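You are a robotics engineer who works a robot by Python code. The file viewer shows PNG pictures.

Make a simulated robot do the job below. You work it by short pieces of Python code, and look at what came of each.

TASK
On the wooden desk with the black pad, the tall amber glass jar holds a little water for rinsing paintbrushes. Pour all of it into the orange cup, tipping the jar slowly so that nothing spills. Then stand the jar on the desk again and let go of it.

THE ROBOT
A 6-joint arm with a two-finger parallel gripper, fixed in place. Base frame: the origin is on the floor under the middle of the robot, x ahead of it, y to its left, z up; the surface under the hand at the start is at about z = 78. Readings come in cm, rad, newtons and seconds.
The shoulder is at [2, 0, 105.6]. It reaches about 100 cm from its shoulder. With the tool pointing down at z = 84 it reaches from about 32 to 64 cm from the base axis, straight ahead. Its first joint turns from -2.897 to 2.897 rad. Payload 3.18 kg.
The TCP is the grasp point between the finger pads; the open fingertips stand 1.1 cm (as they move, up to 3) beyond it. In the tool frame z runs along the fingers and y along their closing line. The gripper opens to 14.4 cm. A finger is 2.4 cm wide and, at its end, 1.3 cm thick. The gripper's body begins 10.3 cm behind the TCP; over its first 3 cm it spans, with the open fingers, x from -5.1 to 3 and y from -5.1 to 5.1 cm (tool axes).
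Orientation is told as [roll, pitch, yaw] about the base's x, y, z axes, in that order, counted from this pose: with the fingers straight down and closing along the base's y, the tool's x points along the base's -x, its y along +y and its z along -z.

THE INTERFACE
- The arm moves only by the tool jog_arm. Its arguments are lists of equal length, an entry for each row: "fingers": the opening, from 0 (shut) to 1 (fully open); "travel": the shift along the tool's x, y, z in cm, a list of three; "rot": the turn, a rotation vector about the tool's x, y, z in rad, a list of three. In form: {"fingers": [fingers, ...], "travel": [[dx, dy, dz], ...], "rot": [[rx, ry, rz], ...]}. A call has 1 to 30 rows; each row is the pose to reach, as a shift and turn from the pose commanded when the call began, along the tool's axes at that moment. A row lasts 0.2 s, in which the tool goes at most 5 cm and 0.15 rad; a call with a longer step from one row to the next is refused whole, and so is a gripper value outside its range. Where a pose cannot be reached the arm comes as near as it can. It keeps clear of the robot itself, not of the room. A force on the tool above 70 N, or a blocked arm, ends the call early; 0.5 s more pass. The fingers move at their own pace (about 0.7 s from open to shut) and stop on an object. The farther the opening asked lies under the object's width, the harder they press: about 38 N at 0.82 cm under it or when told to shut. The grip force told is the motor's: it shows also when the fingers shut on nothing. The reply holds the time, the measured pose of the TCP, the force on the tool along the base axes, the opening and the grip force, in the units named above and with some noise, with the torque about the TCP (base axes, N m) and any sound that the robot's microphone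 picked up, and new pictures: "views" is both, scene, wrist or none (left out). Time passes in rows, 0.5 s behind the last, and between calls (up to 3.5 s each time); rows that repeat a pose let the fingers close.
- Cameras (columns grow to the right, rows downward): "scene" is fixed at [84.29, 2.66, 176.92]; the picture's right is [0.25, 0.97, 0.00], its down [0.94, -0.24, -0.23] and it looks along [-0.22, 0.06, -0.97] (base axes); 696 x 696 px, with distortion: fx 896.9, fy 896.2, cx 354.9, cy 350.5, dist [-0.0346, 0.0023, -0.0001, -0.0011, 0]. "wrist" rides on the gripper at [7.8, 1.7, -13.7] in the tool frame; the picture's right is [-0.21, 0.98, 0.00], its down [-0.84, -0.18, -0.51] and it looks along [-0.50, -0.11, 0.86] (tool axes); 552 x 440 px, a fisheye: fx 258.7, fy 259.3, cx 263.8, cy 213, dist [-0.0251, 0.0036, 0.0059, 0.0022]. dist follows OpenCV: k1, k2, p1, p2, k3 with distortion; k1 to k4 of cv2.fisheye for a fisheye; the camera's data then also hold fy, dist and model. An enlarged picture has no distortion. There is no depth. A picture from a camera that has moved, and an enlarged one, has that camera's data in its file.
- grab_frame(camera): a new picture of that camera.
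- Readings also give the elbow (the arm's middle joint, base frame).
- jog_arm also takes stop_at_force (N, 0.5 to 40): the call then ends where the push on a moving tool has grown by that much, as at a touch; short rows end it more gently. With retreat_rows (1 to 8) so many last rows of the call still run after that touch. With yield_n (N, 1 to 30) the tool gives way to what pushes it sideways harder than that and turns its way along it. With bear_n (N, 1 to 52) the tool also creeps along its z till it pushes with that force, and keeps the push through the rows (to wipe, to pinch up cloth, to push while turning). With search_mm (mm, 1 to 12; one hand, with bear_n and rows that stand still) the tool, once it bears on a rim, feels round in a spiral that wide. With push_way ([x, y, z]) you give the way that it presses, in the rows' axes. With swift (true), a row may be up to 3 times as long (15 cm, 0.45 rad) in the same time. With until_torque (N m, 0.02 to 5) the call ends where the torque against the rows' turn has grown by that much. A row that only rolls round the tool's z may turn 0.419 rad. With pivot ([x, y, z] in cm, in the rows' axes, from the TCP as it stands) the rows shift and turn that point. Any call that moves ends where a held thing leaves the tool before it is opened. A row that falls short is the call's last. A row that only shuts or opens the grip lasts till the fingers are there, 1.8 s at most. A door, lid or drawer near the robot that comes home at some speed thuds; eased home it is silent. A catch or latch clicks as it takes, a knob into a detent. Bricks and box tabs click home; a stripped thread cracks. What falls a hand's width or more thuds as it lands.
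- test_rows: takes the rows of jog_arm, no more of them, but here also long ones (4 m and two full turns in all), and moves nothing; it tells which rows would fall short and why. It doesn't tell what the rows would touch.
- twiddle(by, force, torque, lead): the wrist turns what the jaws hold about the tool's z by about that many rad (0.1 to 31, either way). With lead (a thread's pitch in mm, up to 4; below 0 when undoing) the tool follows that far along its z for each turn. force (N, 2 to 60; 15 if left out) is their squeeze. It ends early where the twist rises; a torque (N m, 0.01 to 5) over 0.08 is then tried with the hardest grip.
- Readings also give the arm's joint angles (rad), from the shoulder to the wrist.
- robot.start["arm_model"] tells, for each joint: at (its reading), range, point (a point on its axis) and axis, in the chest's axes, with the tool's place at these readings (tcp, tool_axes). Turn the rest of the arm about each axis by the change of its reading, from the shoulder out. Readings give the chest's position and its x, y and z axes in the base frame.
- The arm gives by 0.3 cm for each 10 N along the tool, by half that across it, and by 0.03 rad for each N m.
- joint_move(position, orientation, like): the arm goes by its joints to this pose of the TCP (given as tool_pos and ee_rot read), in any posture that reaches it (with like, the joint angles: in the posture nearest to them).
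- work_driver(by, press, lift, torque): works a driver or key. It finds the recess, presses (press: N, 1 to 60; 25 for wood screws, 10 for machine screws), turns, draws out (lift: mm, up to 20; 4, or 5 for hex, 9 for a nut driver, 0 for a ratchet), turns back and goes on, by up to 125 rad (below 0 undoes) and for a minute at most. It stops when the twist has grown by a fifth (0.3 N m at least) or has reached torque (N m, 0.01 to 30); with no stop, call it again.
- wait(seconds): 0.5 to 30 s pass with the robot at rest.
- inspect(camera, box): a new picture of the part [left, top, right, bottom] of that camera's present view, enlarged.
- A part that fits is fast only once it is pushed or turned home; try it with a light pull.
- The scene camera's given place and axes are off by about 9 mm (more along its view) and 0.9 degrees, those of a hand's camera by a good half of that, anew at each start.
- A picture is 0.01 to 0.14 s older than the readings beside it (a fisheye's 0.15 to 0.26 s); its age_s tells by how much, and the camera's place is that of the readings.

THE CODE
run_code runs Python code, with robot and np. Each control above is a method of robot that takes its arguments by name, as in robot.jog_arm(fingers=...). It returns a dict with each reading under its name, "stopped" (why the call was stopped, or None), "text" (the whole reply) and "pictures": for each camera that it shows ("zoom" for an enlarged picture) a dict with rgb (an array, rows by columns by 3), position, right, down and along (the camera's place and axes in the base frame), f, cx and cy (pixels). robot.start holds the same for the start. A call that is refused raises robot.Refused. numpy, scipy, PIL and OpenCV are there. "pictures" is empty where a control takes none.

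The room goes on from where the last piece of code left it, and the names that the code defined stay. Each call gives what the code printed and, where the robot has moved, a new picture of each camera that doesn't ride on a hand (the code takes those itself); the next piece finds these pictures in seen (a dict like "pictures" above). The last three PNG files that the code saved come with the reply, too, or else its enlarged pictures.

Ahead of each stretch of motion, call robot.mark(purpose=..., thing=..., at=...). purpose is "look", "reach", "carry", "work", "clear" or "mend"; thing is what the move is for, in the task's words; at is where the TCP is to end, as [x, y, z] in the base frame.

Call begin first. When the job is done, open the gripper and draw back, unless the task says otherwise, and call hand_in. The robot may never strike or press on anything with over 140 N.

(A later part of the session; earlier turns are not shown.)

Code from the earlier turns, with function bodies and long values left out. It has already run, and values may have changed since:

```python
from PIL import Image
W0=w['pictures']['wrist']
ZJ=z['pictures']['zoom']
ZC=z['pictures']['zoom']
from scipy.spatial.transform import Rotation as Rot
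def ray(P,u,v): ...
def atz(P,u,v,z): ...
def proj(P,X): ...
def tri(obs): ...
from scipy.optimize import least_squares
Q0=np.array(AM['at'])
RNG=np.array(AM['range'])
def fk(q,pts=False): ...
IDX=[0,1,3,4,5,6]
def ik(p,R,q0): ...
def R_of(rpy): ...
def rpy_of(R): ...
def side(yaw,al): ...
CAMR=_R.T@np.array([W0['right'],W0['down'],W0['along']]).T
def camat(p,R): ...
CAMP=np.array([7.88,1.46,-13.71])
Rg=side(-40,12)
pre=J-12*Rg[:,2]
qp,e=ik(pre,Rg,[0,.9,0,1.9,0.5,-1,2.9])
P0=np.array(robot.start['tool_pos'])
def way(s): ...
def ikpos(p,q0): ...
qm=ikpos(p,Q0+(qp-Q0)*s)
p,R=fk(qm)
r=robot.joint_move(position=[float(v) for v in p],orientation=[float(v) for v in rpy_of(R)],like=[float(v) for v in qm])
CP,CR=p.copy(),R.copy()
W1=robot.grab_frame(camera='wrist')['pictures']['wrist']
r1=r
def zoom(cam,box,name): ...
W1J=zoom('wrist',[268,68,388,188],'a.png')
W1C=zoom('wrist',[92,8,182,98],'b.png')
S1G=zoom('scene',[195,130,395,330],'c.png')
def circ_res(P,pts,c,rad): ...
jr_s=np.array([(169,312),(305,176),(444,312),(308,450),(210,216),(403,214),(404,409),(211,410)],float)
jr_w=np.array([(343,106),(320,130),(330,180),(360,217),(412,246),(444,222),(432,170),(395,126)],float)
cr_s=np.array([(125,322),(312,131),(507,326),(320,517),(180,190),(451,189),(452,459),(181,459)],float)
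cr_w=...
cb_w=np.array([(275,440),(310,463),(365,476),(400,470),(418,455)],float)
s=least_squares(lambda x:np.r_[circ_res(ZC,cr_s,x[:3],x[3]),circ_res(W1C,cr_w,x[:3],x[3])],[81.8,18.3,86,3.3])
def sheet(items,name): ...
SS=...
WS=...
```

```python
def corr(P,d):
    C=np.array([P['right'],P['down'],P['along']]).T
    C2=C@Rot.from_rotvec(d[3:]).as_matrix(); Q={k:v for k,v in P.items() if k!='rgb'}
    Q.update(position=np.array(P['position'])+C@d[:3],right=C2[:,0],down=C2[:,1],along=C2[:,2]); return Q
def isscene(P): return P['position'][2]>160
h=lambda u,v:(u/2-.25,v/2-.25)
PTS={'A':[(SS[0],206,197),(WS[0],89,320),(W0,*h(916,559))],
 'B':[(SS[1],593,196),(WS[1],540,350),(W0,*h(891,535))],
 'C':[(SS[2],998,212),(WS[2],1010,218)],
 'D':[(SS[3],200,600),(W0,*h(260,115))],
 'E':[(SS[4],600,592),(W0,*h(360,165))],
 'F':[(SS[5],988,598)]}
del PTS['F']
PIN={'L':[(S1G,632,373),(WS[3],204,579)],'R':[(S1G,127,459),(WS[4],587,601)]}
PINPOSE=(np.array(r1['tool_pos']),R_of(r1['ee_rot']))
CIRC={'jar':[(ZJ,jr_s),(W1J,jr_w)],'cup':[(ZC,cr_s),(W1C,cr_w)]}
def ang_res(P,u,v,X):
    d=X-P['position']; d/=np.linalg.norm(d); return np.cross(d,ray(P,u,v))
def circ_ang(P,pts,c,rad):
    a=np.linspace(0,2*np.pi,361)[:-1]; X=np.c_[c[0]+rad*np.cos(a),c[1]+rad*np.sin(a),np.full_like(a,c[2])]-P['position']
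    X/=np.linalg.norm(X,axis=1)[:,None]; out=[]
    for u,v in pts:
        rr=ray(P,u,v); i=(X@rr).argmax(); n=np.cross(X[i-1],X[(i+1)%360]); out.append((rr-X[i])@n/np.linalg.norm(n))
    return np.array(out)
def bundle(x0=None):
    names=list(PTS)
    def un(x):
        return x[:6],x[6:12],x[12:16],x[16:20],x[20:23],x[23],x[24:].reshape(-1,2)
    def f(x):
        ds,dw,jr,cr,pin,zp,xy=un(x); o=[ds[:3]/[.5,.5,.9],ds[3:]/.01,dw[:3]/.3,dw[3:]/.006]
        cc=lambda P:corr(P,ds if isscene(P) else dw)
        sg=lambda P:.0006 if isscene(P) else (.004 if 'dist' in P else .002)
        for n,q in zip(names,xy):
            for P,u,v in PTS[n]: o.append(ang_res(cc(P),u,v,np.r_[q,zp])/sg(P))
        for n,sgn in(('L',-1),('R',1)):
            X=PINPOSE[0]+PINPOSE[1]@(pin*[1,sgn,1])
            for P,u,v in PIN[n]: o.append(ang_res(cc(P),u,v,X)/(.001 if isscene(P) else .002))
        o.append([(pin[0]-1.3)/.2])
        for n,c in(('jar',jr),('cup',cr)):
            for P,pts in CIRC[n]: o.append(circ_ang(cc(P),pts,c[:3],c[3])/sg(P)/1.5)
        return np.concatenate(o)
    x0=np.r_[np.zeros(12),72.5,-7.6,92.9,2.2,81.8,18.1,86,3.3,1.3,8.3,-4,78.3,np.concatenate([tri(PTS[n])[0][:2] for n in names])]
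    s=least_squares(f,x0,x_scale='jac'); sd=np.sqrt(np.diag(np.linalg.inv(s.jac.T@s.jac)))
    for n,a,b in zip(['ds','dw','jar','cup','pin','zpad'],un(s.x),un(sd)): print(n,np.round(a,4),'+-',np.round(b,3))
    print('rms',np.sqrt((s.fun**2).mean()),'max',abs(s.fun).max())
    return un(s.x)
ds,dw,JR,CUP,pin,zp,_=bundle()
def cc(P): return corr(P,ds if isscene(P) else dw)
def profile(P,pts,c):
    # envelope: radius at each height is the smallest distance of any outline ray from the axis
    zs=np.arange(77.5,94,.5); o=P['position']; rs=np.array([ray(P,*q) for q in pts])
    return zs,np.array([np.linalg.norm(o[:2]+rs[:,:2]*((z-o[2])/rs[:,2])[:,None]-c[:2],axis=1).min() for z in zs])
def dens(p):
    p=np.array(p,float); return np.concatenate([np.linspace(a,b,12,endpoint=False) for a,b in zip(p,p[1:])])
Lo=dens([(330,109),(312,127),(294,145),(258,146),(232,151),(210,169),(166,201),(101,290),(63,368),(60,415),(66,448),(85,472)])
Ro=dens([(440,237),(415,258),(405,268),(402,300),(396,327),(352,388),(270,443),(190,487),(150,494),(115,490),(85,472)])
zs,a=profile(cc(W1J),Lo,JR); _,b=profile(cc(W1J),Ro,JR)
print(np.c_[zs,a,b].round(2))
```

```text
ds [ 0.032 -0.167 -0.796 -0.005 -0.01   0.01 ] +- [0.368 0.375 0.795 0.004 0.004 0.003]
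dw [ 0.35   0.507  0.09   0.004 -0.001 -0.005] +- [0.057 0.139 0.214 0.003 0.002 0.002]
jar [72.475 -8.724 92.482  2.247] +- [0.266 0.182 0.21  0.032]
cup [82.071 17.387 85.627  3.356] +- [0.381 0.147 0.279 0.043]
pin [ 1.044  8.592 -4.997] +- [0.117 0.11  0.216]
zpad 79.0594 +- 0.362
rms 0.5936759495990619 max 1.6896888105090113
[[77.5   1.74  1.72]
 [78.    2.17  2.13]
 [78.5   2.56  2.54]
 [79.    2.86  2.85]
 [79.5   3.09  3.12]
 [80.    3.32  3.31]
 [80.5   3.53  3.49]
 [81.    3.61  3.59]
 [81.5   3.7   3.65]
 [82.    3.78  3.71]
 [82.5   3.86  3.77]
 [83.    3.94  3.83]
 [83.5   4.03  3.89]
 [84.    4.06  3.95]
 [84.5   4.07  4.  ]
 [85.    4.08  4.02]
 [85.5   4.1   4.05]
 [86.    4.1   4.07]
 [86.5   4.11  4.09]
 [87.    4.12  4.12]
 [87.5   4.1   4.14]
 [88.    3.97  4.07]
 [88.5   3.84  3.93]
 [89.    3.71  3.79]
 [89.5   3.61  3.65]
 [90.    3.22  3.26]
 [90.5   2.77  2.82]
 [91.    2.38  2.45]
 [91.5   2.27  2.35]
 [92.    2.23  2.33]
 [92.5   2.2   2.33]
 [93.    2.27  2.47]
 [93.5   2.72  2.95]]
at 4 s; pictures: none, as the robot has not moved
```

```python
from scipy.spatial.transform import Slerp
def rows(poses,fing):
    f=list(fing) if hasattr(fing,'__len__') else [fing]*len(poses)
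    return dict(fingers=[float(v) for v in f],travel=[(CR.T@(p-CP)).tolist() for p,R in poses],rot=[Rot.from_matrix(CR.T@R).as_rotvec().tolist() for p,R in poses])
def go(poses,fing,**kw):
    global CP,CR,last
    last=robot.jog_arm(**rows(poses,fing),**kw)
    if last['stopped']: CP,CR=np.array(last['tool_pos']),R_of(last['ee_rot'])
    else: CP,CR=poses[-1][0].copy(),poses[-1][1].copy()
    print(last['text']); return last
def check(poses,q,every=3):
    for i,(p,R) in enumerate(poses):
        q,e=ik(p,R,q); m=np.minimum(q-RNG[:,0],RNG[:,1]-q)[IDX].min()
        if i%every==0 or i==len(poses)-1 or m<.03: print(i,p.round(1),q.round(2),'margin',round(m,2),'wrist',fk(q,True)[2][5].round(1))
    return q
sm=lambda t:t*t*(3-2*t)
def line(p1,R1,n,p0=None,R0=None):
    p0=CP if p0 is None else p0; R0=CR if R0 is None else R0
    S=Slerp([0,1],Rot.from_matrix([R0,R1])); return [(p0+(p1-p0)*sm(t),S(sm(t)).as_matrix()) for t in np.arange(1,n+1)/n]
CR=Rot.from_matrix(CR).as_matrix()
J=np.array([72.5,-8.7,86.2]); pre=J-10*Rg[:,2]
ps=line(pre,Rg,11); check(ps,np.array(r1['joint angles']))
t=robot.test_rows(**rows(ps,1)); print(t['text'])
```

```text
0 [58.4  3.  92.2] [-0.27  0.51  0.    2.29  0.81 -0.69  2.14] margin 0.27 wrist [ 37.9  10.1 107.7]
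3 [60.3  1.5 91.1] [-0.29  0.63  0.    2.26  0.81 -0.91  2.44] margin 0.3 wrist [ 38.6  10.9 103.4]
6 [63.  -0.7 89.5] [-0.31  0.82  0.    2.13  0.93 -1.14  2.76] margin 0.24 wrist [41.5 12.7 97.6]
9 [64.8 -2.3 88.4] [-0.32  0.93  0.    1.99  1.06 -1.24  2.93] margin 0.08 wrist [44.8 14.2 94.1]
10 [65.  -2.4 88.3] [-0.32  0.94  0.    1.97  1.07 -1.25  2.94] margin 0.06 wrist [45.1 14.3 93.8]
every row is in reach
at 4 s; pictures: scene
```

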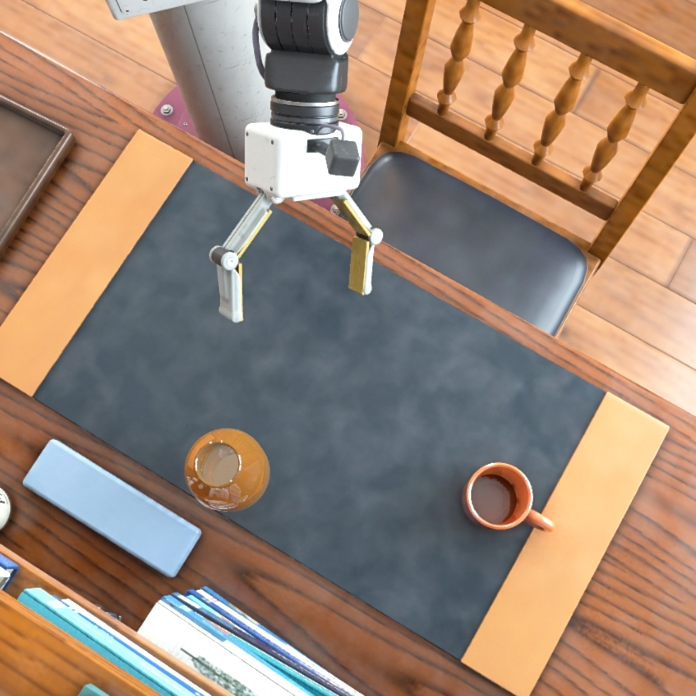

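```python
robot.mark(purpose='reach',thing='amber glass jar',at=pre.tolist())
r2=go(ps,1)
W2=robot.grab_frame(camera='wrist')['pictures']['wrist']
Image.fromarray(W2['rgb']).resize((1104,880),Image.LANCZOS).save('a.png')
uv=proj(cc(W2),[[JR[0],JR[1],85.5],[CUP[0],CUP[1],82]]); print(uv)
u,v=uv[0].astype(int)
W2J=zoom('wrist',[int(u-90),int(v-90),int(u+90),int(v+90)],'b.png')
```

```text
time_s: 7.0
tool_pos: [64.89, -2.44, 88.31]
ee_rot: [0.017, 1.357, 2.464]
force: [0.1, -0.5, 0.2]
ft_torque: [0.02, 0.0, 0.0]
width: 14.39
gripper_force: 0.0
joint angles: [-0.319, 0.939, 0.0, 1.976, 1.07, -1.244, 2.934]
elbow: [34.31, 10.88, 125.78]
joints allow a turn about the tool's z of: [0.0, -5.934]
chest position: [0.0, 0.05, 105.7]
chest axes: [[1.0, 0.0, 0.0], [0.0, 1.0, 0.0], [0.0, 0.0, 1.0]]
[[261.136 160.959]
 [ 57.047 282.38 ]]
b.png (552, 552, 3) {'position': array([54.96,  3.72, 98.73]), 'right': array([-0.662, -0.723, -0.2  ]), 'down': array([-0.403,  0.568, -0.718]), 'along': array([ 0.632, -0.394, -0.667]), 'f': 668.7, 'cx': 285.3, 'cy': 444.9, 'age_s': 0.177}
at 7 s; pictures: scene, a.png, b.png
```

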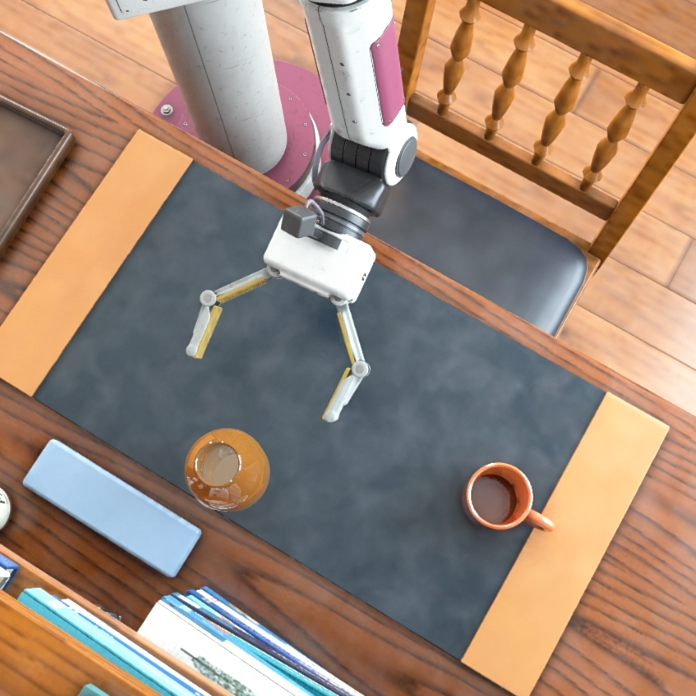

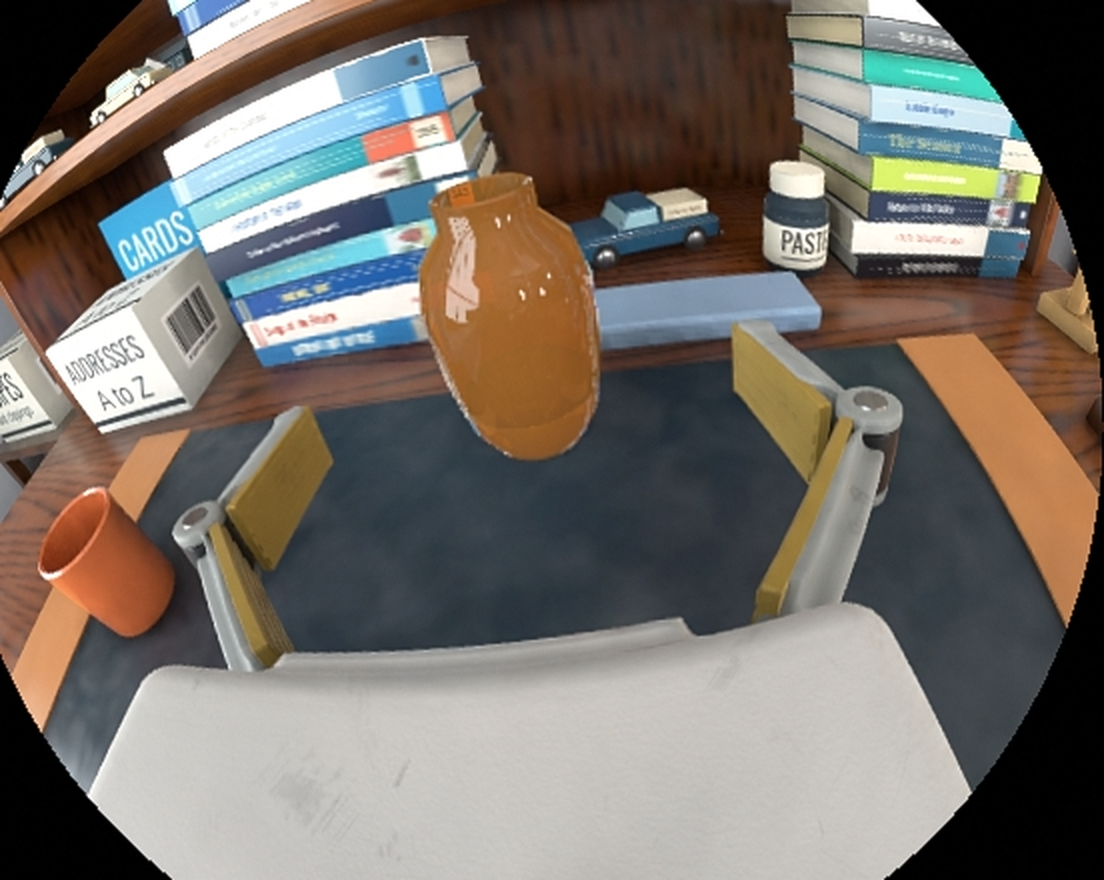

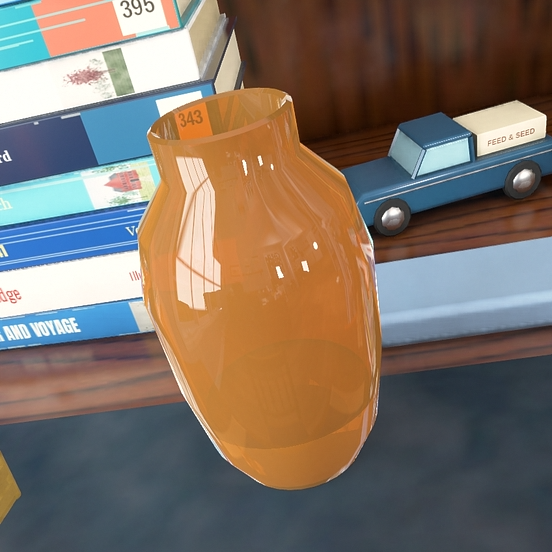

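```python
S2=seen['scene']
WS2=sheet([('wrist',(95,215),15),('wrist',(449,170),15),('wrist',(52,281),45),('scene',(208,298),15),('scene',(361,369),15),('wrist',(241,97),36)],'a.png')
```

```text
at 7 s; pictures: a.png
```

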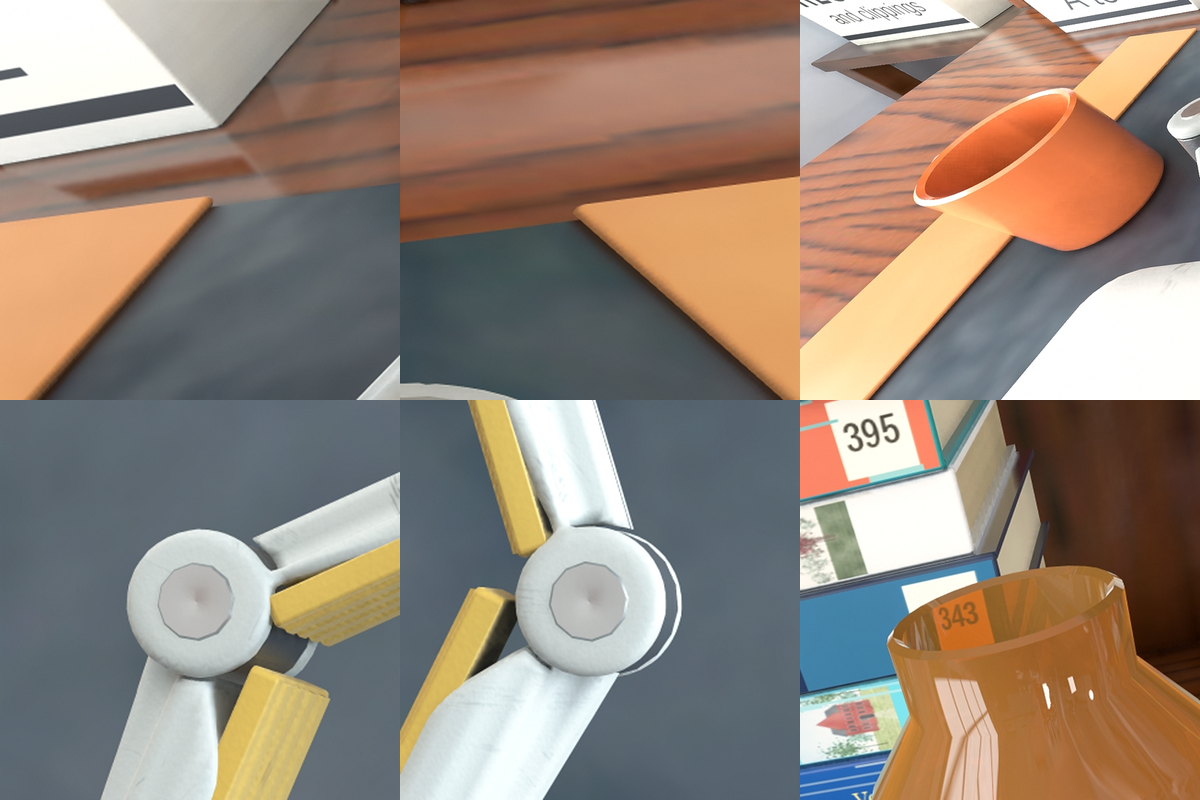

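```python
PTS['C'].append((WS2[0],213,198)); PTS['F']=[(SS[5],988,598),(WS2[1],573,207)]
CIRC['cup'].append((WS2[2],np.array([(914,198),(924,171),(965,130),(1015,100),(1060,88),(1076,103),(1050,143),(1000,183),(940,207)],float)))
CIRC['jar'].append((WS2[5],np.array([(888,643),(915,608),(990,578),(1080,565),(1124,584),(1090,616),(1010,647),(930,660)],float)))
def posefromcam(P):
    C=np.array([P['right'],P['down'],P['along']]).T; R=Rot.from_matrix(C@CAMR.T).as_matrix(); return P['position']-R@CAMP,R
pose=lambda r:(np.array(r['tool_pos']),R_of(r['ee_rot']))
for P,r in((W1,r1),(W2,r2)):
    a,b=posefromcam(P); c,d=pose(r); print(a-c,Rot.from_matrix(b@d.T).as_rotvec())
PINO=[(-1,pose(r1),S1G,632,373),(-1,pose(r1),WS[3],204,579),(1,pose(r1),S1G,127,459),(1,pose(r1),WS[4],587,601),(1,pose(r2),WS2[3],196,600),(-1,pose(r2),WS2[4],588,600)]
def bundle():
    names=list(PTS)
    def un(x): return x[:6],x[6:12],x[12:16],x[16:20],x[20:23],x[23],x[24:].reshape(-1,2)
    def f(x):
        ds,dw,jr,cr,pin,zp,xy=un(x); o=[ds[:3]/[.5,.5,.9],ds[3:]/.01,dw[:3]/.3,dw[3:]/.006]
        c2=lambda P:corr(P,ds if isscene(P) else dw)
        sg=lambda P:.0006 if isscene(P) else (.004 if 'dist' in P else .002)
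        for n,q in zip(names,xy):
            for P,u,v in PTS[n]: o.append(ang_res(c2(P),u,v,np.r_[q,zp])/sg(P))
        for sgn,(p,R),P,u,v in PINO: o.append(ang_res(c2(P),u,v,p+R@(pin*[1,sgn,1]))/(.001 if isscene(P) else .002))
        o.append([(pin[0]-1.3)/.2])
        for n,c in(('jar',jr),('cup',cr)):
            for P,pts in CIRC[n]: o.append(circ_ang(c2(P),pts,c[:3],c[3])/sg(P)/1.5)
        return np.concatenate(o)
    x0=np.r_[np.zeros(12),72.5,-8.6,92.5,2.2,82,17.4,86,3.3,1.3,8.3,-4,78.3,np.concatenate([tri(PTS[n])[0][:2] for n in names])]
    s=least_squares(f,x0,x_scale='jac'); sd=np.sqrt(np.diag(np.linalg.inv(s.jac.T@s.jac)))
    for n,a,b in zip(['ds','dw','jar','cup','pin','zpad'],un(s.x),un(sd)): print(n,np.round(a,4),'+-',np.round(b,3))
    print('rms',np.sqrt((s.fun**2).mean()),'max',abs(s.fun).max())
    return un(s.x)
ds,dw,JR,CUP,pin,zp,_=bundle()
Lo2=dens([(147,133),(160,181),(139,227),(139,255),(144,302),(184,399),(226,460),(250,477),(290,490)])
Ro2=dens([(292,97),(300,142),(344,175),(372,243),(381,335),(379,405),(362,447),(340,474),(290,490)])
zs,a,=profile(cc(W2J),Lo2,JR); _,b=profile(cc(W2J),Ro2,JR)
print(np.c_[zs,a,b].round(2))
# water surface
wp=np.array([(225,437),(270,448),(330,435),(365,405),(350,350),(290,339),(235,353)],float)
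s=least_squares(lambda x:circ_ang(cc(W2J),wp,[JR[0],JR[1],x[0]],x[1])*600,[81,3.3]); print('water',s.x,s.fun.round(1))
s=least_squares(lambda x:circ_ang(cc(W1C),cb_w,[CUP[0],CUP[1],x[0]],x[1])*600,[78.5,3.1]); print('cup base',s.x,s.fun.round(1))
```

```text
[-0.109 -0.29  -0.119] [-0.    -0.002  0.   ]
[ 0.001 -0.294 -0.159] [-0.002 -0.002 -0.002]
ds [ 0.6    0.122 -1.388 -0.004 -0.013  0.007] +- [0.292 0.322 0.445 0.004 0.003 0.002]
dw [ 0.233  0.31   0.004  0.005  0.003 -0.007] +- [0.05  0.065 0.128 0.002 0.002 0.002]
jar [72.849 -8.584 92.639  2.265] +- [0.105 0.095 0.097 0.024]
cup [82.383 17.652 85.561  3.395] +- [0.162 0.1   0.119 0.03 ]
pin [ 1.262  8.615 -4.92 ] +- [0.092 0.061 0.106]
zpad 78.892 +- 0.145
rms 0.8262343693013526 max 2.2467170047969636
[[77.5   1.62  1.19]
 [78.    1.98  1.68]
 [78.5   2.34  2.17]
 [79.    2.7   2.66]
 [79.5   3.06  2.97]
 [80.    3.33  3.17]
 [80.5   3.53  3.38]
 [81.    3.63  3.58]
 [81.5   3.73  3.67]
 [82.    3.83  3.73]
 [82.5   3.92  3.79]
 [83.    4.02  3.85]
 [83.5   4.12  3.91]
 [84.    4.13  3.98]
 [84.5   4.14  3.99]
 [85.    4.15  3.99]
 [85.5   4.16  4.  ]
 [86.    4.17  4.01]
 [86.5   4.19  4.02]
 [87.    4.19  4.03]
 [87.5   4.21  4.04]
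 [88.    4.09  3.93]
 [88.5   3.97  3.8 ]
 [89.    3.85  3.67]
 [89.5   3.68  3.55]
 [90.    3.39  3.3 ]
 [90.5   2.95  2.86]
 [91.    2.51  2.41]
 [91.5   2.37  2.2 ]
 [92.    2.35  2.2 ]
 [92.5   2.33  2.2 ]
 [93.    2.57  2.54]
 [93.5   3.8   3.84]]
water [82.007  3.544] [-0.4  0.3  1.3 -0.5 -3.8 -0.4  4.6]
cup base [79.054  3.266] [-0.9 -0.5  0.2  0.7  0.6]
at 7 s; pictures: none, as the robot has not moved
```

```python
J=np.array([72.85,-8.55,85.8])
robot.mark(purpose='reach',thing='amber glass jar',at=J.tolist())
ps=line(J,Rg,9); f=list(np.linspace(1,.78,9))
ps+= [(J,Rg)]*6; f+=[.70,.64,.59,.55,.51,.51]
r3=go(ps,f,views='wrist')
W3=r3['pictures']['wrist']; Image.fromarray(W3['rgb']).resize((1104,880),Image.LANCZOS).save('a.png')
```

```text
time_s: 11.1
tool_pos: [72.86, -8.6, 85.9]
ee_rot: [-0.018, 1.361, 2.432]
force: [0.3, 0.9, -0.8]
mean force: [-0.03, 0.36, -0.17]
ft_torque: [0.0, -0.01, 0.0]
width: 8.06
gripper_force: 28.8
joint angles: [-0.157, 1.058, 0.0, 1.728, 0.946, -1.138, 2.852]
elbow: [37.62, 5.6, 121.47]
joints allow a turn about the tool's z of: [0.175, -5.76]
chest position: [0.0, 0.05, 105.7]
chest axes: [[1.0, 0.0, 0.0], [0.0, 1.0, 0.0], [0.0, 0.0, 1.0]]
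at 11 s; pictures: scene, a.png
```

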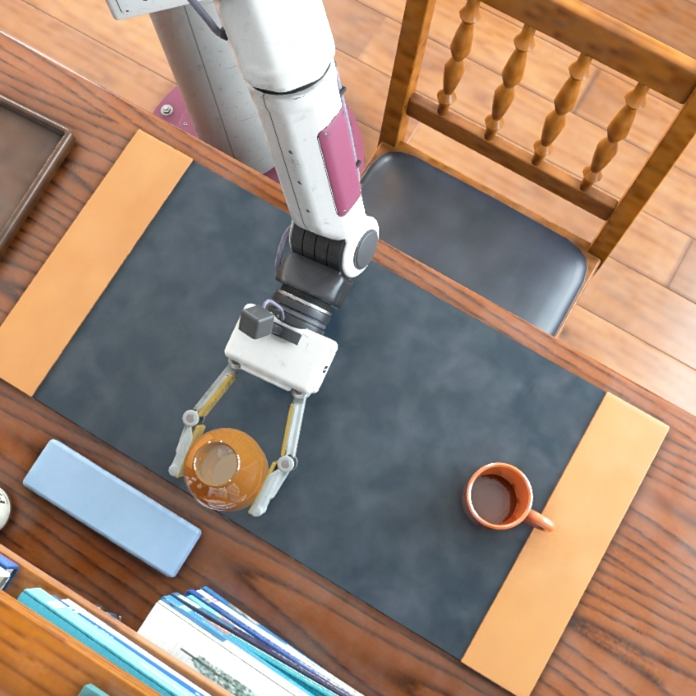

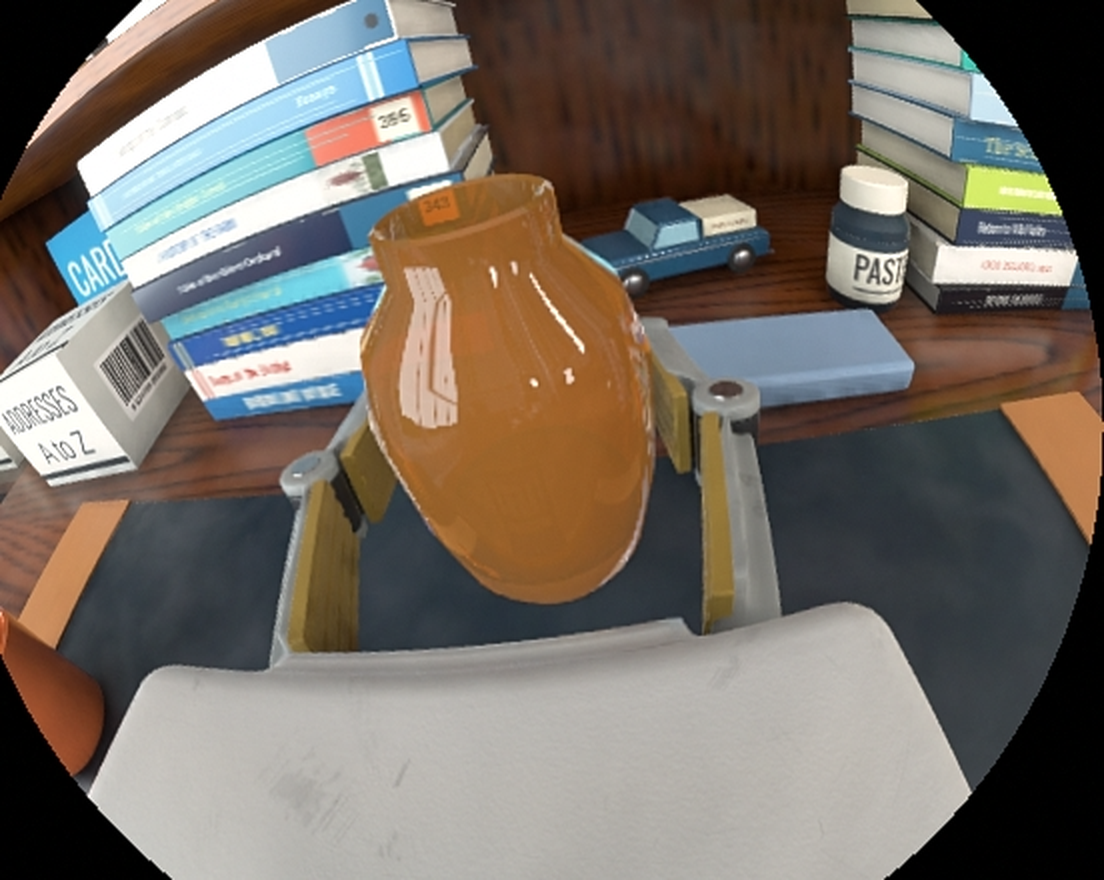

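```python
from PIL import ImageDraw
def circ3(c,n,r,k=90):
    n=n/np.linalg.norm(n); a=np.cross(n,[.3,.5,.81]); a/=np.linalg.norm(a); b=np.cross(n,a); t=np.linspace(0,2*np.pi,k)
    return c+r*(np.outer(np.cos(t),a)+np.outer(np.sin(t),b))
def overlay(P,sets,name,k=2):
    im=Image.fromarray(P['rgb']); im=im.resize((int(im.width*k),int(im.height*k)),Image.LANCZOS); d=ImageDraw.Draw(im)
    for X,col in sets:
        for u,v in (proj(cc(P),X)+.5)*k: d.ellipse([u-1.2,v-1.2,u+1.2,v+1.2],fill=col)
    im.save(name)
pg,Rgm=pose(r3); Zup=np.array([0,0,1.])
A_T=Rg.T@Zup; M_T=Rgm.T@(np.array([72.88,-8.56,JR[2]])-pg); print(A_T,M_T)
W3J=robot.inspect(camera='wrist',box=[165,50,305,190])['pictures']['zoom']
overlay(W3J,[(circ3(pg+Rgm@M_T,Rgm@A_T,2.26,40),'lime')],'a.png')
prof=np.array([(78.8,2.55),(80.8,3.55),(83.5,4.02),(87.5,4.13),(89.8,3.55),(91.15,2.28),(92.64,2.27)]); prof[:,0]-=92.64
g=np.mgrid[-4:4:.08,-4:4:.08,-13.4:0:.08].reshape(3,-1).T; g=g[np.hypot(g[:,0],g[:,1])<np.interp(g[:,2],*prof.T)-.25]
print('total',len(g)*.08**3,'water',(g[:,2]<82.0-92.64).sum()*.08**3)
for th in range(60,150,5):
    t=np.radians(th); hgt=g[:,2]*np.cos(t)-(g[:,0]-2.02)*np.sin(t); lip=max(0,-1.5*np.cos(t))
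    print(th,round((hgt<lip).sum()*.08**3,1),end=' | ')
YAW=-25
def Rtilt(th,yaw=YAW):
    f=np.array([np.cos(np.radians(yaw)),np.sin(np.radians(yaw)),0]); return Rot.from_rotvec(-f*np.radians(th)).as_matrix()@side(yaw,12)
Lv=np.array([-np.sin(np.radians(YAW)),np.cos(np.radians(YAW)),0])
LIP_T=M_T+np.array([0,-2.15,0])
def pourpose(th):
    back=np.interp(th,[60,70,80,95,120,150],[2.2,1.6,1.3,1.2,.9,.8]); up=np.interp(th,[60,70,80,95,110,150],[4.2,3.2,2.4,1.8,1.5,1.5])
    R=Rtilt(th); return CUP[:3]-back*Lv+up*Zup-R@LIP_T,R
def jarpts(p,R):
    return np.concatenate([circ3(p+R@(M_T+s*A_T),R@A_T,np.interp(s,*prof.T),60) for s in np.linspace(prof[0,0],0,50)])
def handpts(p,R):
    X=[(x,sg*y,z) for x in(-1.4,1.4) for sg in(-1,1) for y,z in((5.5,3),(5.6,0),(6.7,-3.3),(5.5,-7),(5.1,-10.3))]+[(x,y,z) for x in(-5.1,3) for y in(-5.1,5.1) for z in(-10.3,-16)]+[(9.6,y,z) for y in(0,3.4) for z in(-13,-16.5)]
    return p+np.array(X)@R.T
def cupdist(X):
    dr=np.maximum(np.hypot(*(X[:,:2]-CUP[:2]).T)-CUP[3],0); dz=np.maximum(X[:,2]-CUP[2],0); return np.hypot(dr,dz).min()
print()
q=np.array(r3['joint angles'])
for th in [60,65,70,75,80,85,90,100,110,120,135,150]:
    p,R=pourpose(th); q,e=ik(p,R,q); X=jarpts(p,R); Hn=handpts(p,R)
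    print(th,p.round(1),(R@A_T).round(2),'jar-cup %.2f jar z %.1f hand-cup %.2f hand z %.1f'%(cupdist(X),X[:,2].min(),cupdist(Hn),Hn[:,2].min()),q.round(2),fk(q,True)[2][5].round(1))
```

```text
[ 0.978 -0.    -0.208] [ 6.589 -0.069 -1.413]
total 475.8691840000001 water 86.24281600000002
60 362.8 | 65 326.9 | 70 281.0 | 75 227.2 | 80 171.9 | 85 119.1 | 90 70.3 | 95 41.7 | 100 22.6 | 105 12.3 | 110 7.0 | 115 4.1 | 120 2.7 | 125 2.2 | 130 2.3 | 135 2.8 | 140 3.5 | 145 4.4 | 
60 [78.5  9.4 88.3] [0.37 0.78 0.5 ] jar-cup 1.53 jar z 82.5 hand-cup 1.57 hand z 82.2 [-0.42  1.19  0.    1.34  1.18 -1.19  1.53] [57.  24.7 91.1]
65 [78.6  9.5 88.4] [0.38 0.82 0.42] jar-cup 1.27 jar z 83.0 hand-cup 1.76 hand z 82.1 [-0.43  1.21  0.    1.32  1.18 -1.21  1.44] [57.2 25.1 90.8]
70 [78.7  9.8 88.5] [0.4  0.85 0.34] jar-cup 0.98 jar z 83.4 hand-cup 1.95 hand z 82.0 [-0.43  1.22  0.    1.3   1.19 -1.23  1.34] [57.3 25.5 90.4]
75 [78.8  9.9 88.8] [0.41 0.88 0.26] jar-cup 0.85 jar z 83.9 hand-cup 2.24 hand z 82.1 [-0.43  1.23  0.    1.29  1.19 -1.24  1.25] [57.5 25.8 90.2]
80 [78.9 10.1 89. ] [0.42 0.89 0.17] jar-cup 0.70 jar z 84.5 hand-cup 2.51 hand z 82.3 [-0.44  1.24  0.    1.27  1.18 -1.26  1.16] [57.6 26.  89.9]
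85 [78.9 10.2 89.4] [0.42 0.9  0.09] jar-cup 0.80 jar z 85.1 hand-cup 2.87 hand z 82.7 [-0.44  1.24  0.    1.26  1.18 -1.27  1.08] [57.7 26.2 89.9]
90 [79.  10.4 89.8] [0.42 0.91 0.  ] jar-cup 0.90 jar z 85.6 hand-cup 3.20 hand z 83.1 [-0.44  1.25  0.    1.25  1.17 -1.29  0.99] [57.8 26.4 89.8]
100 [79.3 10.9 90.6] [ 0.42  0.89 -0.17] jar-cup 1.13 jar z 86.2 hand-cup 3.63 hand z 83.7 [-0.45  1.26  0.    1.23  1.16 -1.32  0.81] [58.  26.9 89.7]
110 [79.6 11.7 91.5] [ 0.4   0.85 -0.34] jar-cup 1.38 jar z 86.7 hand-cup 3.84 hand z 84.5 [-0.45  1.27  0.    1.21  1.14 -1.34  0.63] [58.2 27.4 89.6]
120 [80.  12.5 92.4] [ 0.37  0.78 -0.5 ] jar-cup 1.40 jar z 87.0 hand-cup 4.05 hand z 84.8 [-0.46  1.28  0.    1.18  1.11 -1.35  0.45] [58.5 27.9 89.6]
135 [80.7 14.  93.4] [ 0.3   0.64 -0.71] jar-cup 1.42 jar z 87.0 hand-cup 4.66 hand z 84.3 [-0.46  1.29  0.    1.15  1.07 -1.37  0.19] [58.8 28.5 89.5]
150 [81.4 15.6 94. ] [ 0.21  0.45 -0.87] jar-cup 1.44 jar z 87.0 hand-cup 5.36 hand z 82.9 [-0.47  1.31  0.    1.11  1.02 -1.36 -0.07] [59.  29.1 89.2]
at 11 s; pictures: a.png
```

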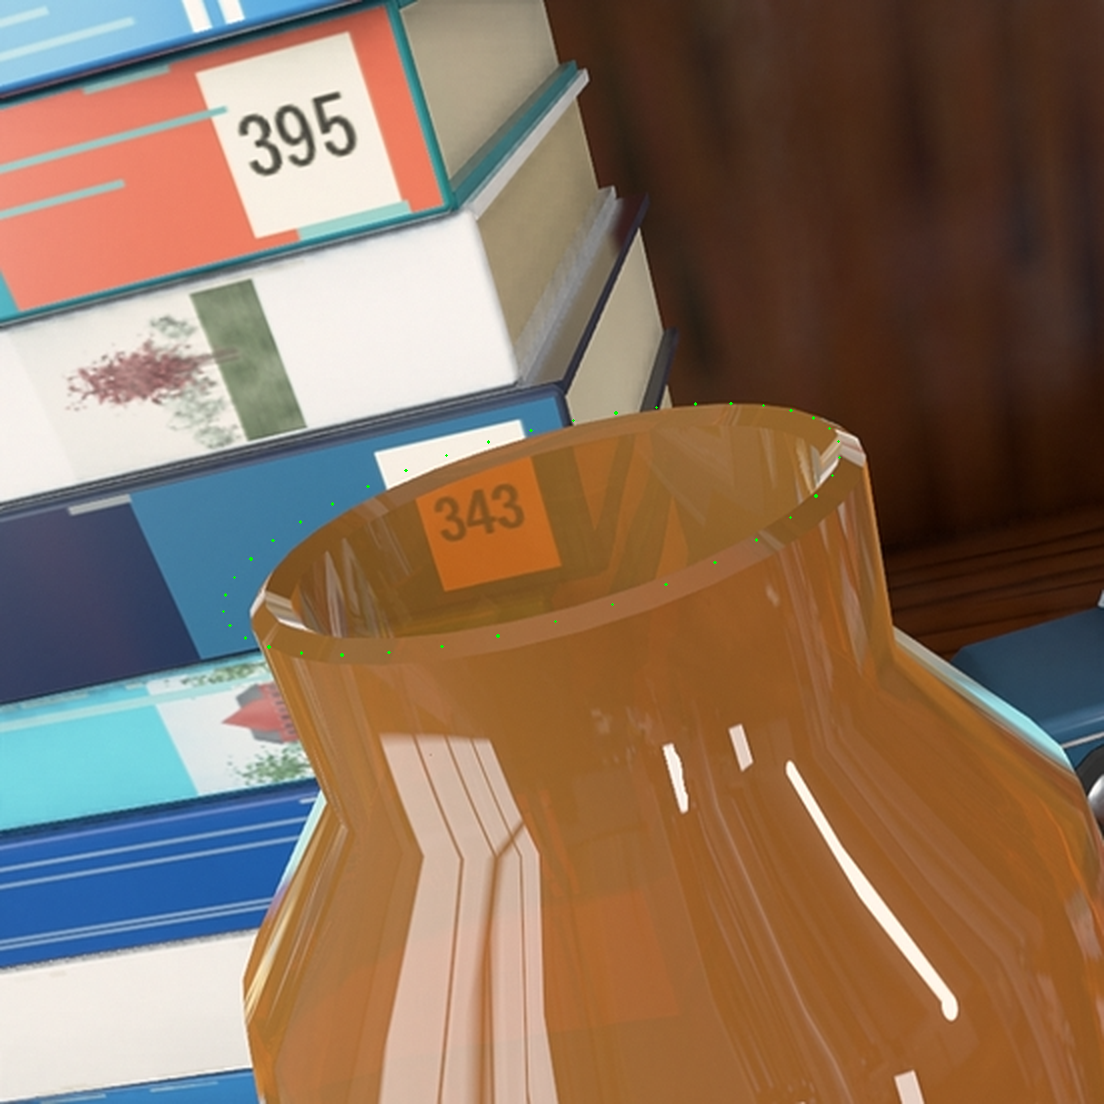

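```python
M_T=M_T+np.array([0,.15,0]); LIP_T=M_T+np.array([0,-2.15,0])
from scipy.interpolate import PchipInterpolator as PC
fb=PC([55,70,80,95,120,155],[2.9,1.8,1.35,1.2,.9,.8]); fu=PC([55,70,80,88,95,110,155],[5.3,3.6,2.6,2.1,1.8,1.5,1.5])
OFF=np.zeros(3)
def pourpose(th):
    R=Rtilt(th); return CUP[:3]+OFF-fb(th)*Lv+fu(th)*Zup-R@LIP_T,R
pe,Re=pourpose(55)
cl=lambda t:float(np.clip(t,0,1))
def carry(t):
    a=sm(cl((t-.1)/.9)); p=J+(pe-J)*a; p[2]=J[2]+4.0*sm(cl(t/.25))+(pe[2]-J[2]-4.0)*sm(cl((t-.55)/.45))
    return p,Rtilt(55*sm(cl((t-.25)/.75)),-40+(YAW+40)*a)
ps=[carry(t) for t in np.arange(1,31)/30]
for p,R in ps[1::2]:
    X=jarpts(p,R); Hn=handpts(p,R); print(p.round(1),'jar-cup %.2f jar z %.1f hand-cup %.2f hand z %.1f'%(cupdist(X),X[:,2].min(),cupdist(Hn),Hn[:,2].min()))
check(ps,np.array(r3['joint angles']),5)
print(robot.test_rows(**rows(ps,.51))['text'])
```

```text
[72.8 -8.6 86.5] jar-cup 20.49 jar z 79.4 hand-cup 17.02 hand z 83.7
[72.9 -8.5 88. ] jar-cup 20.46 jar z 80.9 hand-cup 17.03 hand z 85.2
[73.  -8.  89.4] jar-cup 19.97 jar z 82.3 hand-cup 16.70 hand z 86.5
[73.3 -7.  89.8] jar-cup 18.99 jar z 82.7 hand-cup 15.81 hand z 86.9
[73.8 -5.6 89.8] jar-cup 17.65 jar z 82.6 hand-cup 14.46 hand z 86.8
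[74.3 -4.  89.8] jar-cup 16.11 jar z 82.5 hand-cup 12.85 hand z 86.5
[74.8 -2.2 89.8] jar-cup 14.34 jar z 82.4 hand-cup 11.11 hand z 86.0
[75.4 -0.3 89.8] jar-cup 12.36 jar z 82.3 hand-cup 9.40 hand z 85.5
[76.   1.6 89.8] jar-cup 10.29 jar z 82.3 hand-cup 7.39 hand z 85.0
[76.6  3.5 89.6] jar-cup 8.26 jar z 82.3 hand-cup 5.49 hand z 84.5
[77.2  5.2 89.4] jar-cup 6.43 jar z 82.3 hand-cup 3.90 hand z 84.0
[77.6  6.7 89.2] jar-cup 4.82 jar z 82.4 hand-cup 2.75 hand z 83.5
[78.   7.9 88.9] jar-cup 3.55 jar z 82.5 hand-cup 2.09 hand z 83.2
[78.2  8.7 88.8] jar-cup 2.73 jar z 82.6 hand-cup 1.74 hand z 82.9
[78.3  8.9 88.7] jar-cup 2.43 jar z 82.6 hand-cup 1.62 hand z 82.8
0 [72.8 -8.6 86. ] [-0.16  1.06  0.    1.72  0.95 -1.14  2.84] margin 0.16 wrist [52.9  8.2 91.5]
5 [73.  -8.  89.4] [-0.17  0.98  0.    1.75  0.97 -1.11  2.8 ] margin 0.2 wrist [53.   8.6 94.9]
10 [74.  -4.9 89.8] [-0.21  0.99  0.    1.72  0.99 -1.1   2.71] margin 0.29 wrist [53.4 11.  95.3]
15 [75.4 -0.3 89.8] [-0.28  1.02  0.    1.63  1.07 -1.1   2.4 ] margin 0.6 wrist [54.5 15.3 95.1]
20 [76.9  4.4 89.5] [-0.35  1.08  0.    1.52  1.13 -1.13  2.01] margin 0.88 wrist [55.7 19.8 94. ]
25 [78.   7.9 88.9] [-0.4   1.15  0.    1.41  1.16 -1.16  1.72] margin 0.85 wrist [56.5 23.1 92.4]
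29 [78.3  8.9 88.7] [-0.41  1.17  0.    1.38  1.17 -1.17  1.63] margin 0.84 wrist [56.7 24.  91.9]
every row is in reach
at 11 s; pictures: scene
```

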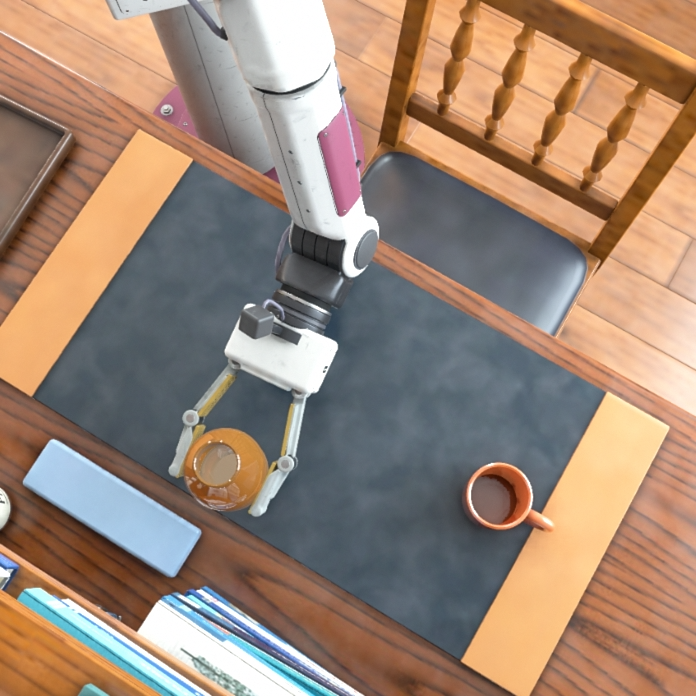

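```python
robot.mark(purpose='carry',thing='amber glass jar',at=pe.tolist())
r4=go(ps,.51)
def look(r):
    p,R=pose(r); sets=[(circ3(p+R@M_T,R@A_T,2.26,30),'lime'),(circ3(CUP[:3],Zup,CUP[3],30),'cyan')]
    Wp=robot.grab_frame(camera='wrist')['pictures']['wrist']; overlay(Wp,sets,'a.png')
    Z=robot.inspect(camera='scene',box=[400,415,560,575])['pictures']['zoom']; overlay(Z,sets,'b.png',1)
    u,v=proj(cc(Wp),CUP[:3]+[0,0,1.5])[0]; l=int(np.clip(u-85,0,552-170)); t=int(np.clip(v-85,0,440-170))
    Zw=robot.inspect(camera='wrist',box=[l,t,l+170,t+170])['pictures']['zoom']; overlay(Zw,sets,'c.png',2)
    d=p+R@LIP_T-CUP[:3]; print('lip from cup centre: along %.2f across %.2f up %.2f tilt %.1f'%(d@Lv,d@np.cross(Lv,Zup),d[2],np.degrees(np.arccos((R@A_T)[2]))))
    return Wp,Z,Zw
W4,Z4,Zw4=look(r4)
```

```text
time_s: 17.7
tool_pos: [78.34, 9.06, 88.57]
ee_rot: [1.427, 0.594, -2.26]
force: [1.3, 0.3, -3.2]
ft_torque: [0.04, -0.02, 0.01]
width: 8.06
gripper_force: 29.0
joint angles: [-0.415, 1.169, 0.0, 1.375, 1.171, -1.173, 1.621]
elbow: [36.77, 15.23, 117.47]
joints allow a turn about the tool's z of: [1.396, -4.538]
chest position: [0.01, 0.05, 105.7]
chest axes: [[1.0, 0.0, -0.0001], [0.0, 1.0, 0.0], [0.0001, 0.0, 1.0]]
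lip from cup centre: along -2.79 across -0.05 up 5.17 tilt 55.1
at 18 s; pictures: scene, a.png, b.png, c.png
```

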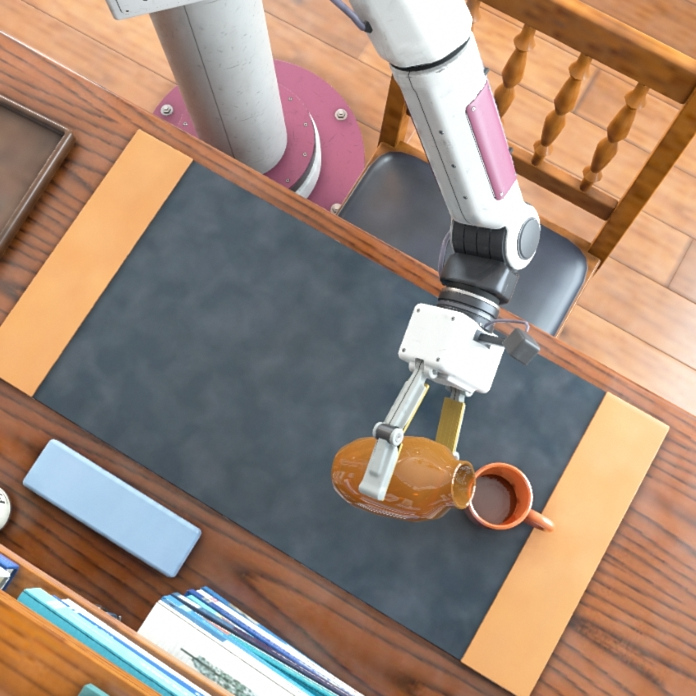

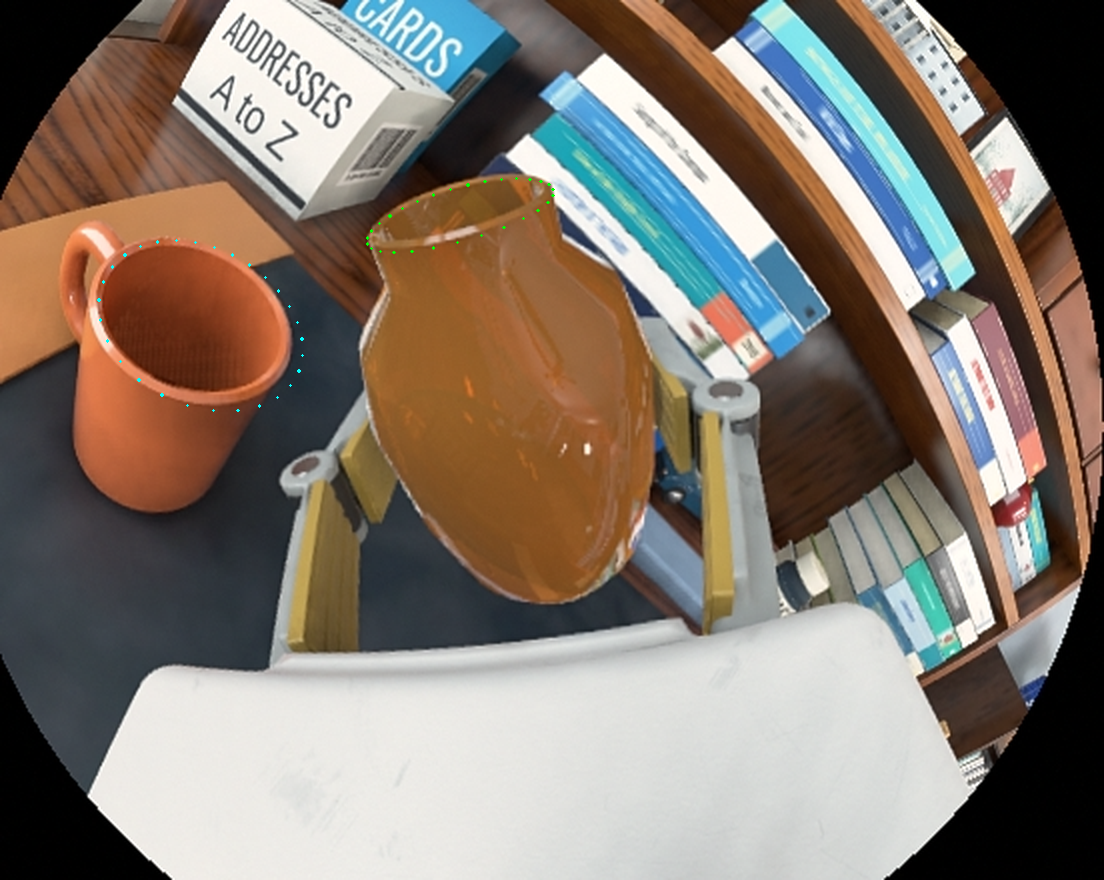

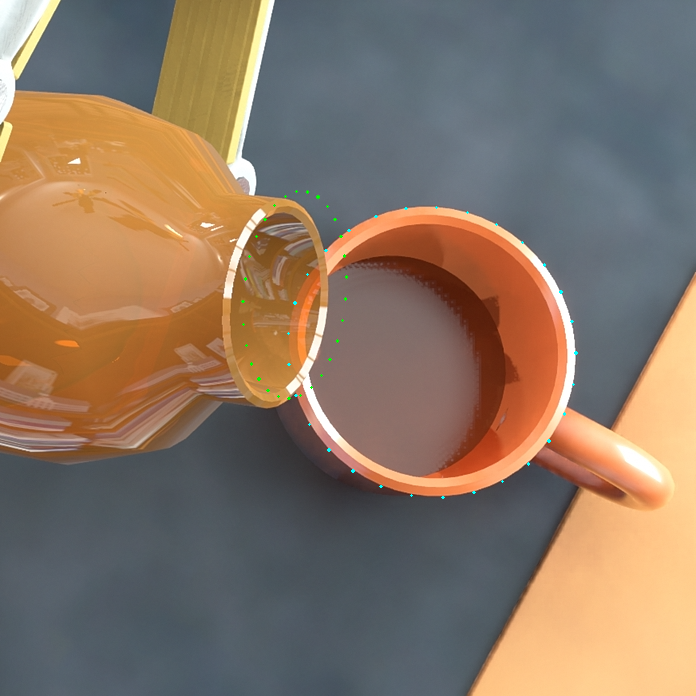

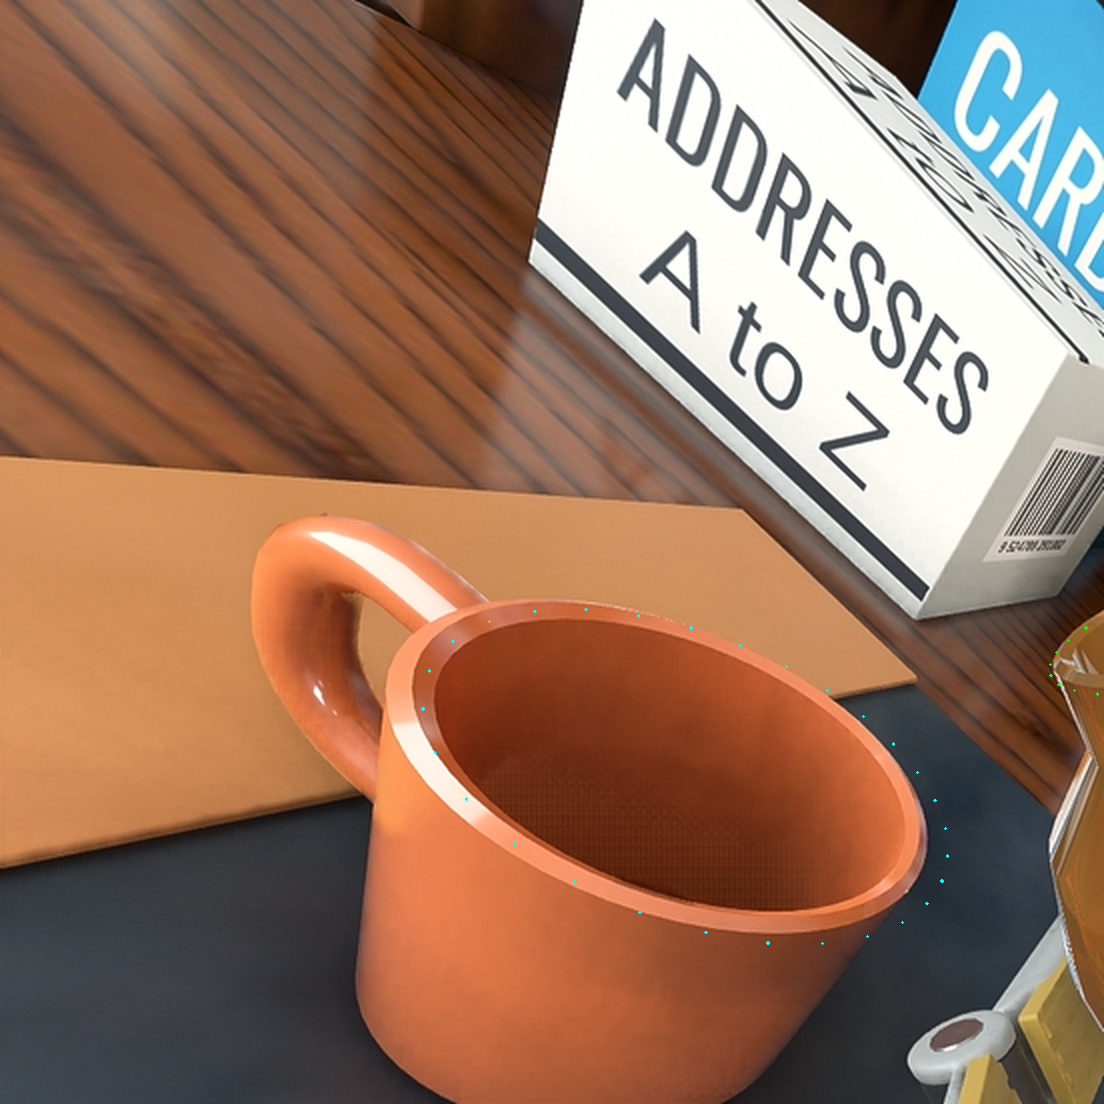

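```python
OFF=np.array([-.05,.43,0])
ths=55+(84-55)*np.array([sm(t) for t in np.arange(1,23)/22])
ps=[pourpose(t) for t in ths]
robot.mark(purpose='work',thing='amber glass jar: pour the water into the orange cup',at=ps[-1][0].tolist())
r5=go(ps,.51)
W5,Z5,Zw5=look(r5)
```

```text
time_s: 22.2
tool_pos: [78.92, 10.61, 89.24]
ee_rot: [1.549, 0.106, -2.219]
force: [0.0, 0.2, -4.2]
ft_torque: [0.03, -0.03, 0.04]
width: 8.06
gripper_force: 28.9
joint angles: [-0.447, 1.248, 0.0, 1.257, 1.189, -1.276, 1.089]
elbow: [36.77, 16.72, 114.3]
joints allow a turn about the tool's z of: [1.92, -4.014]
chest position: [0.01, 0.05, 105.7]
chest axes: [[1.0, 0.0, -0.0001], [0.0, 1.0, 0.0], [0.0001, 0.0, 1.0]]
lip from cup centre: along -0.92 across -0.16 up 2.35 tilt 83.8
at 23 s; pictures: scene, a.png, b.png, c.png
```

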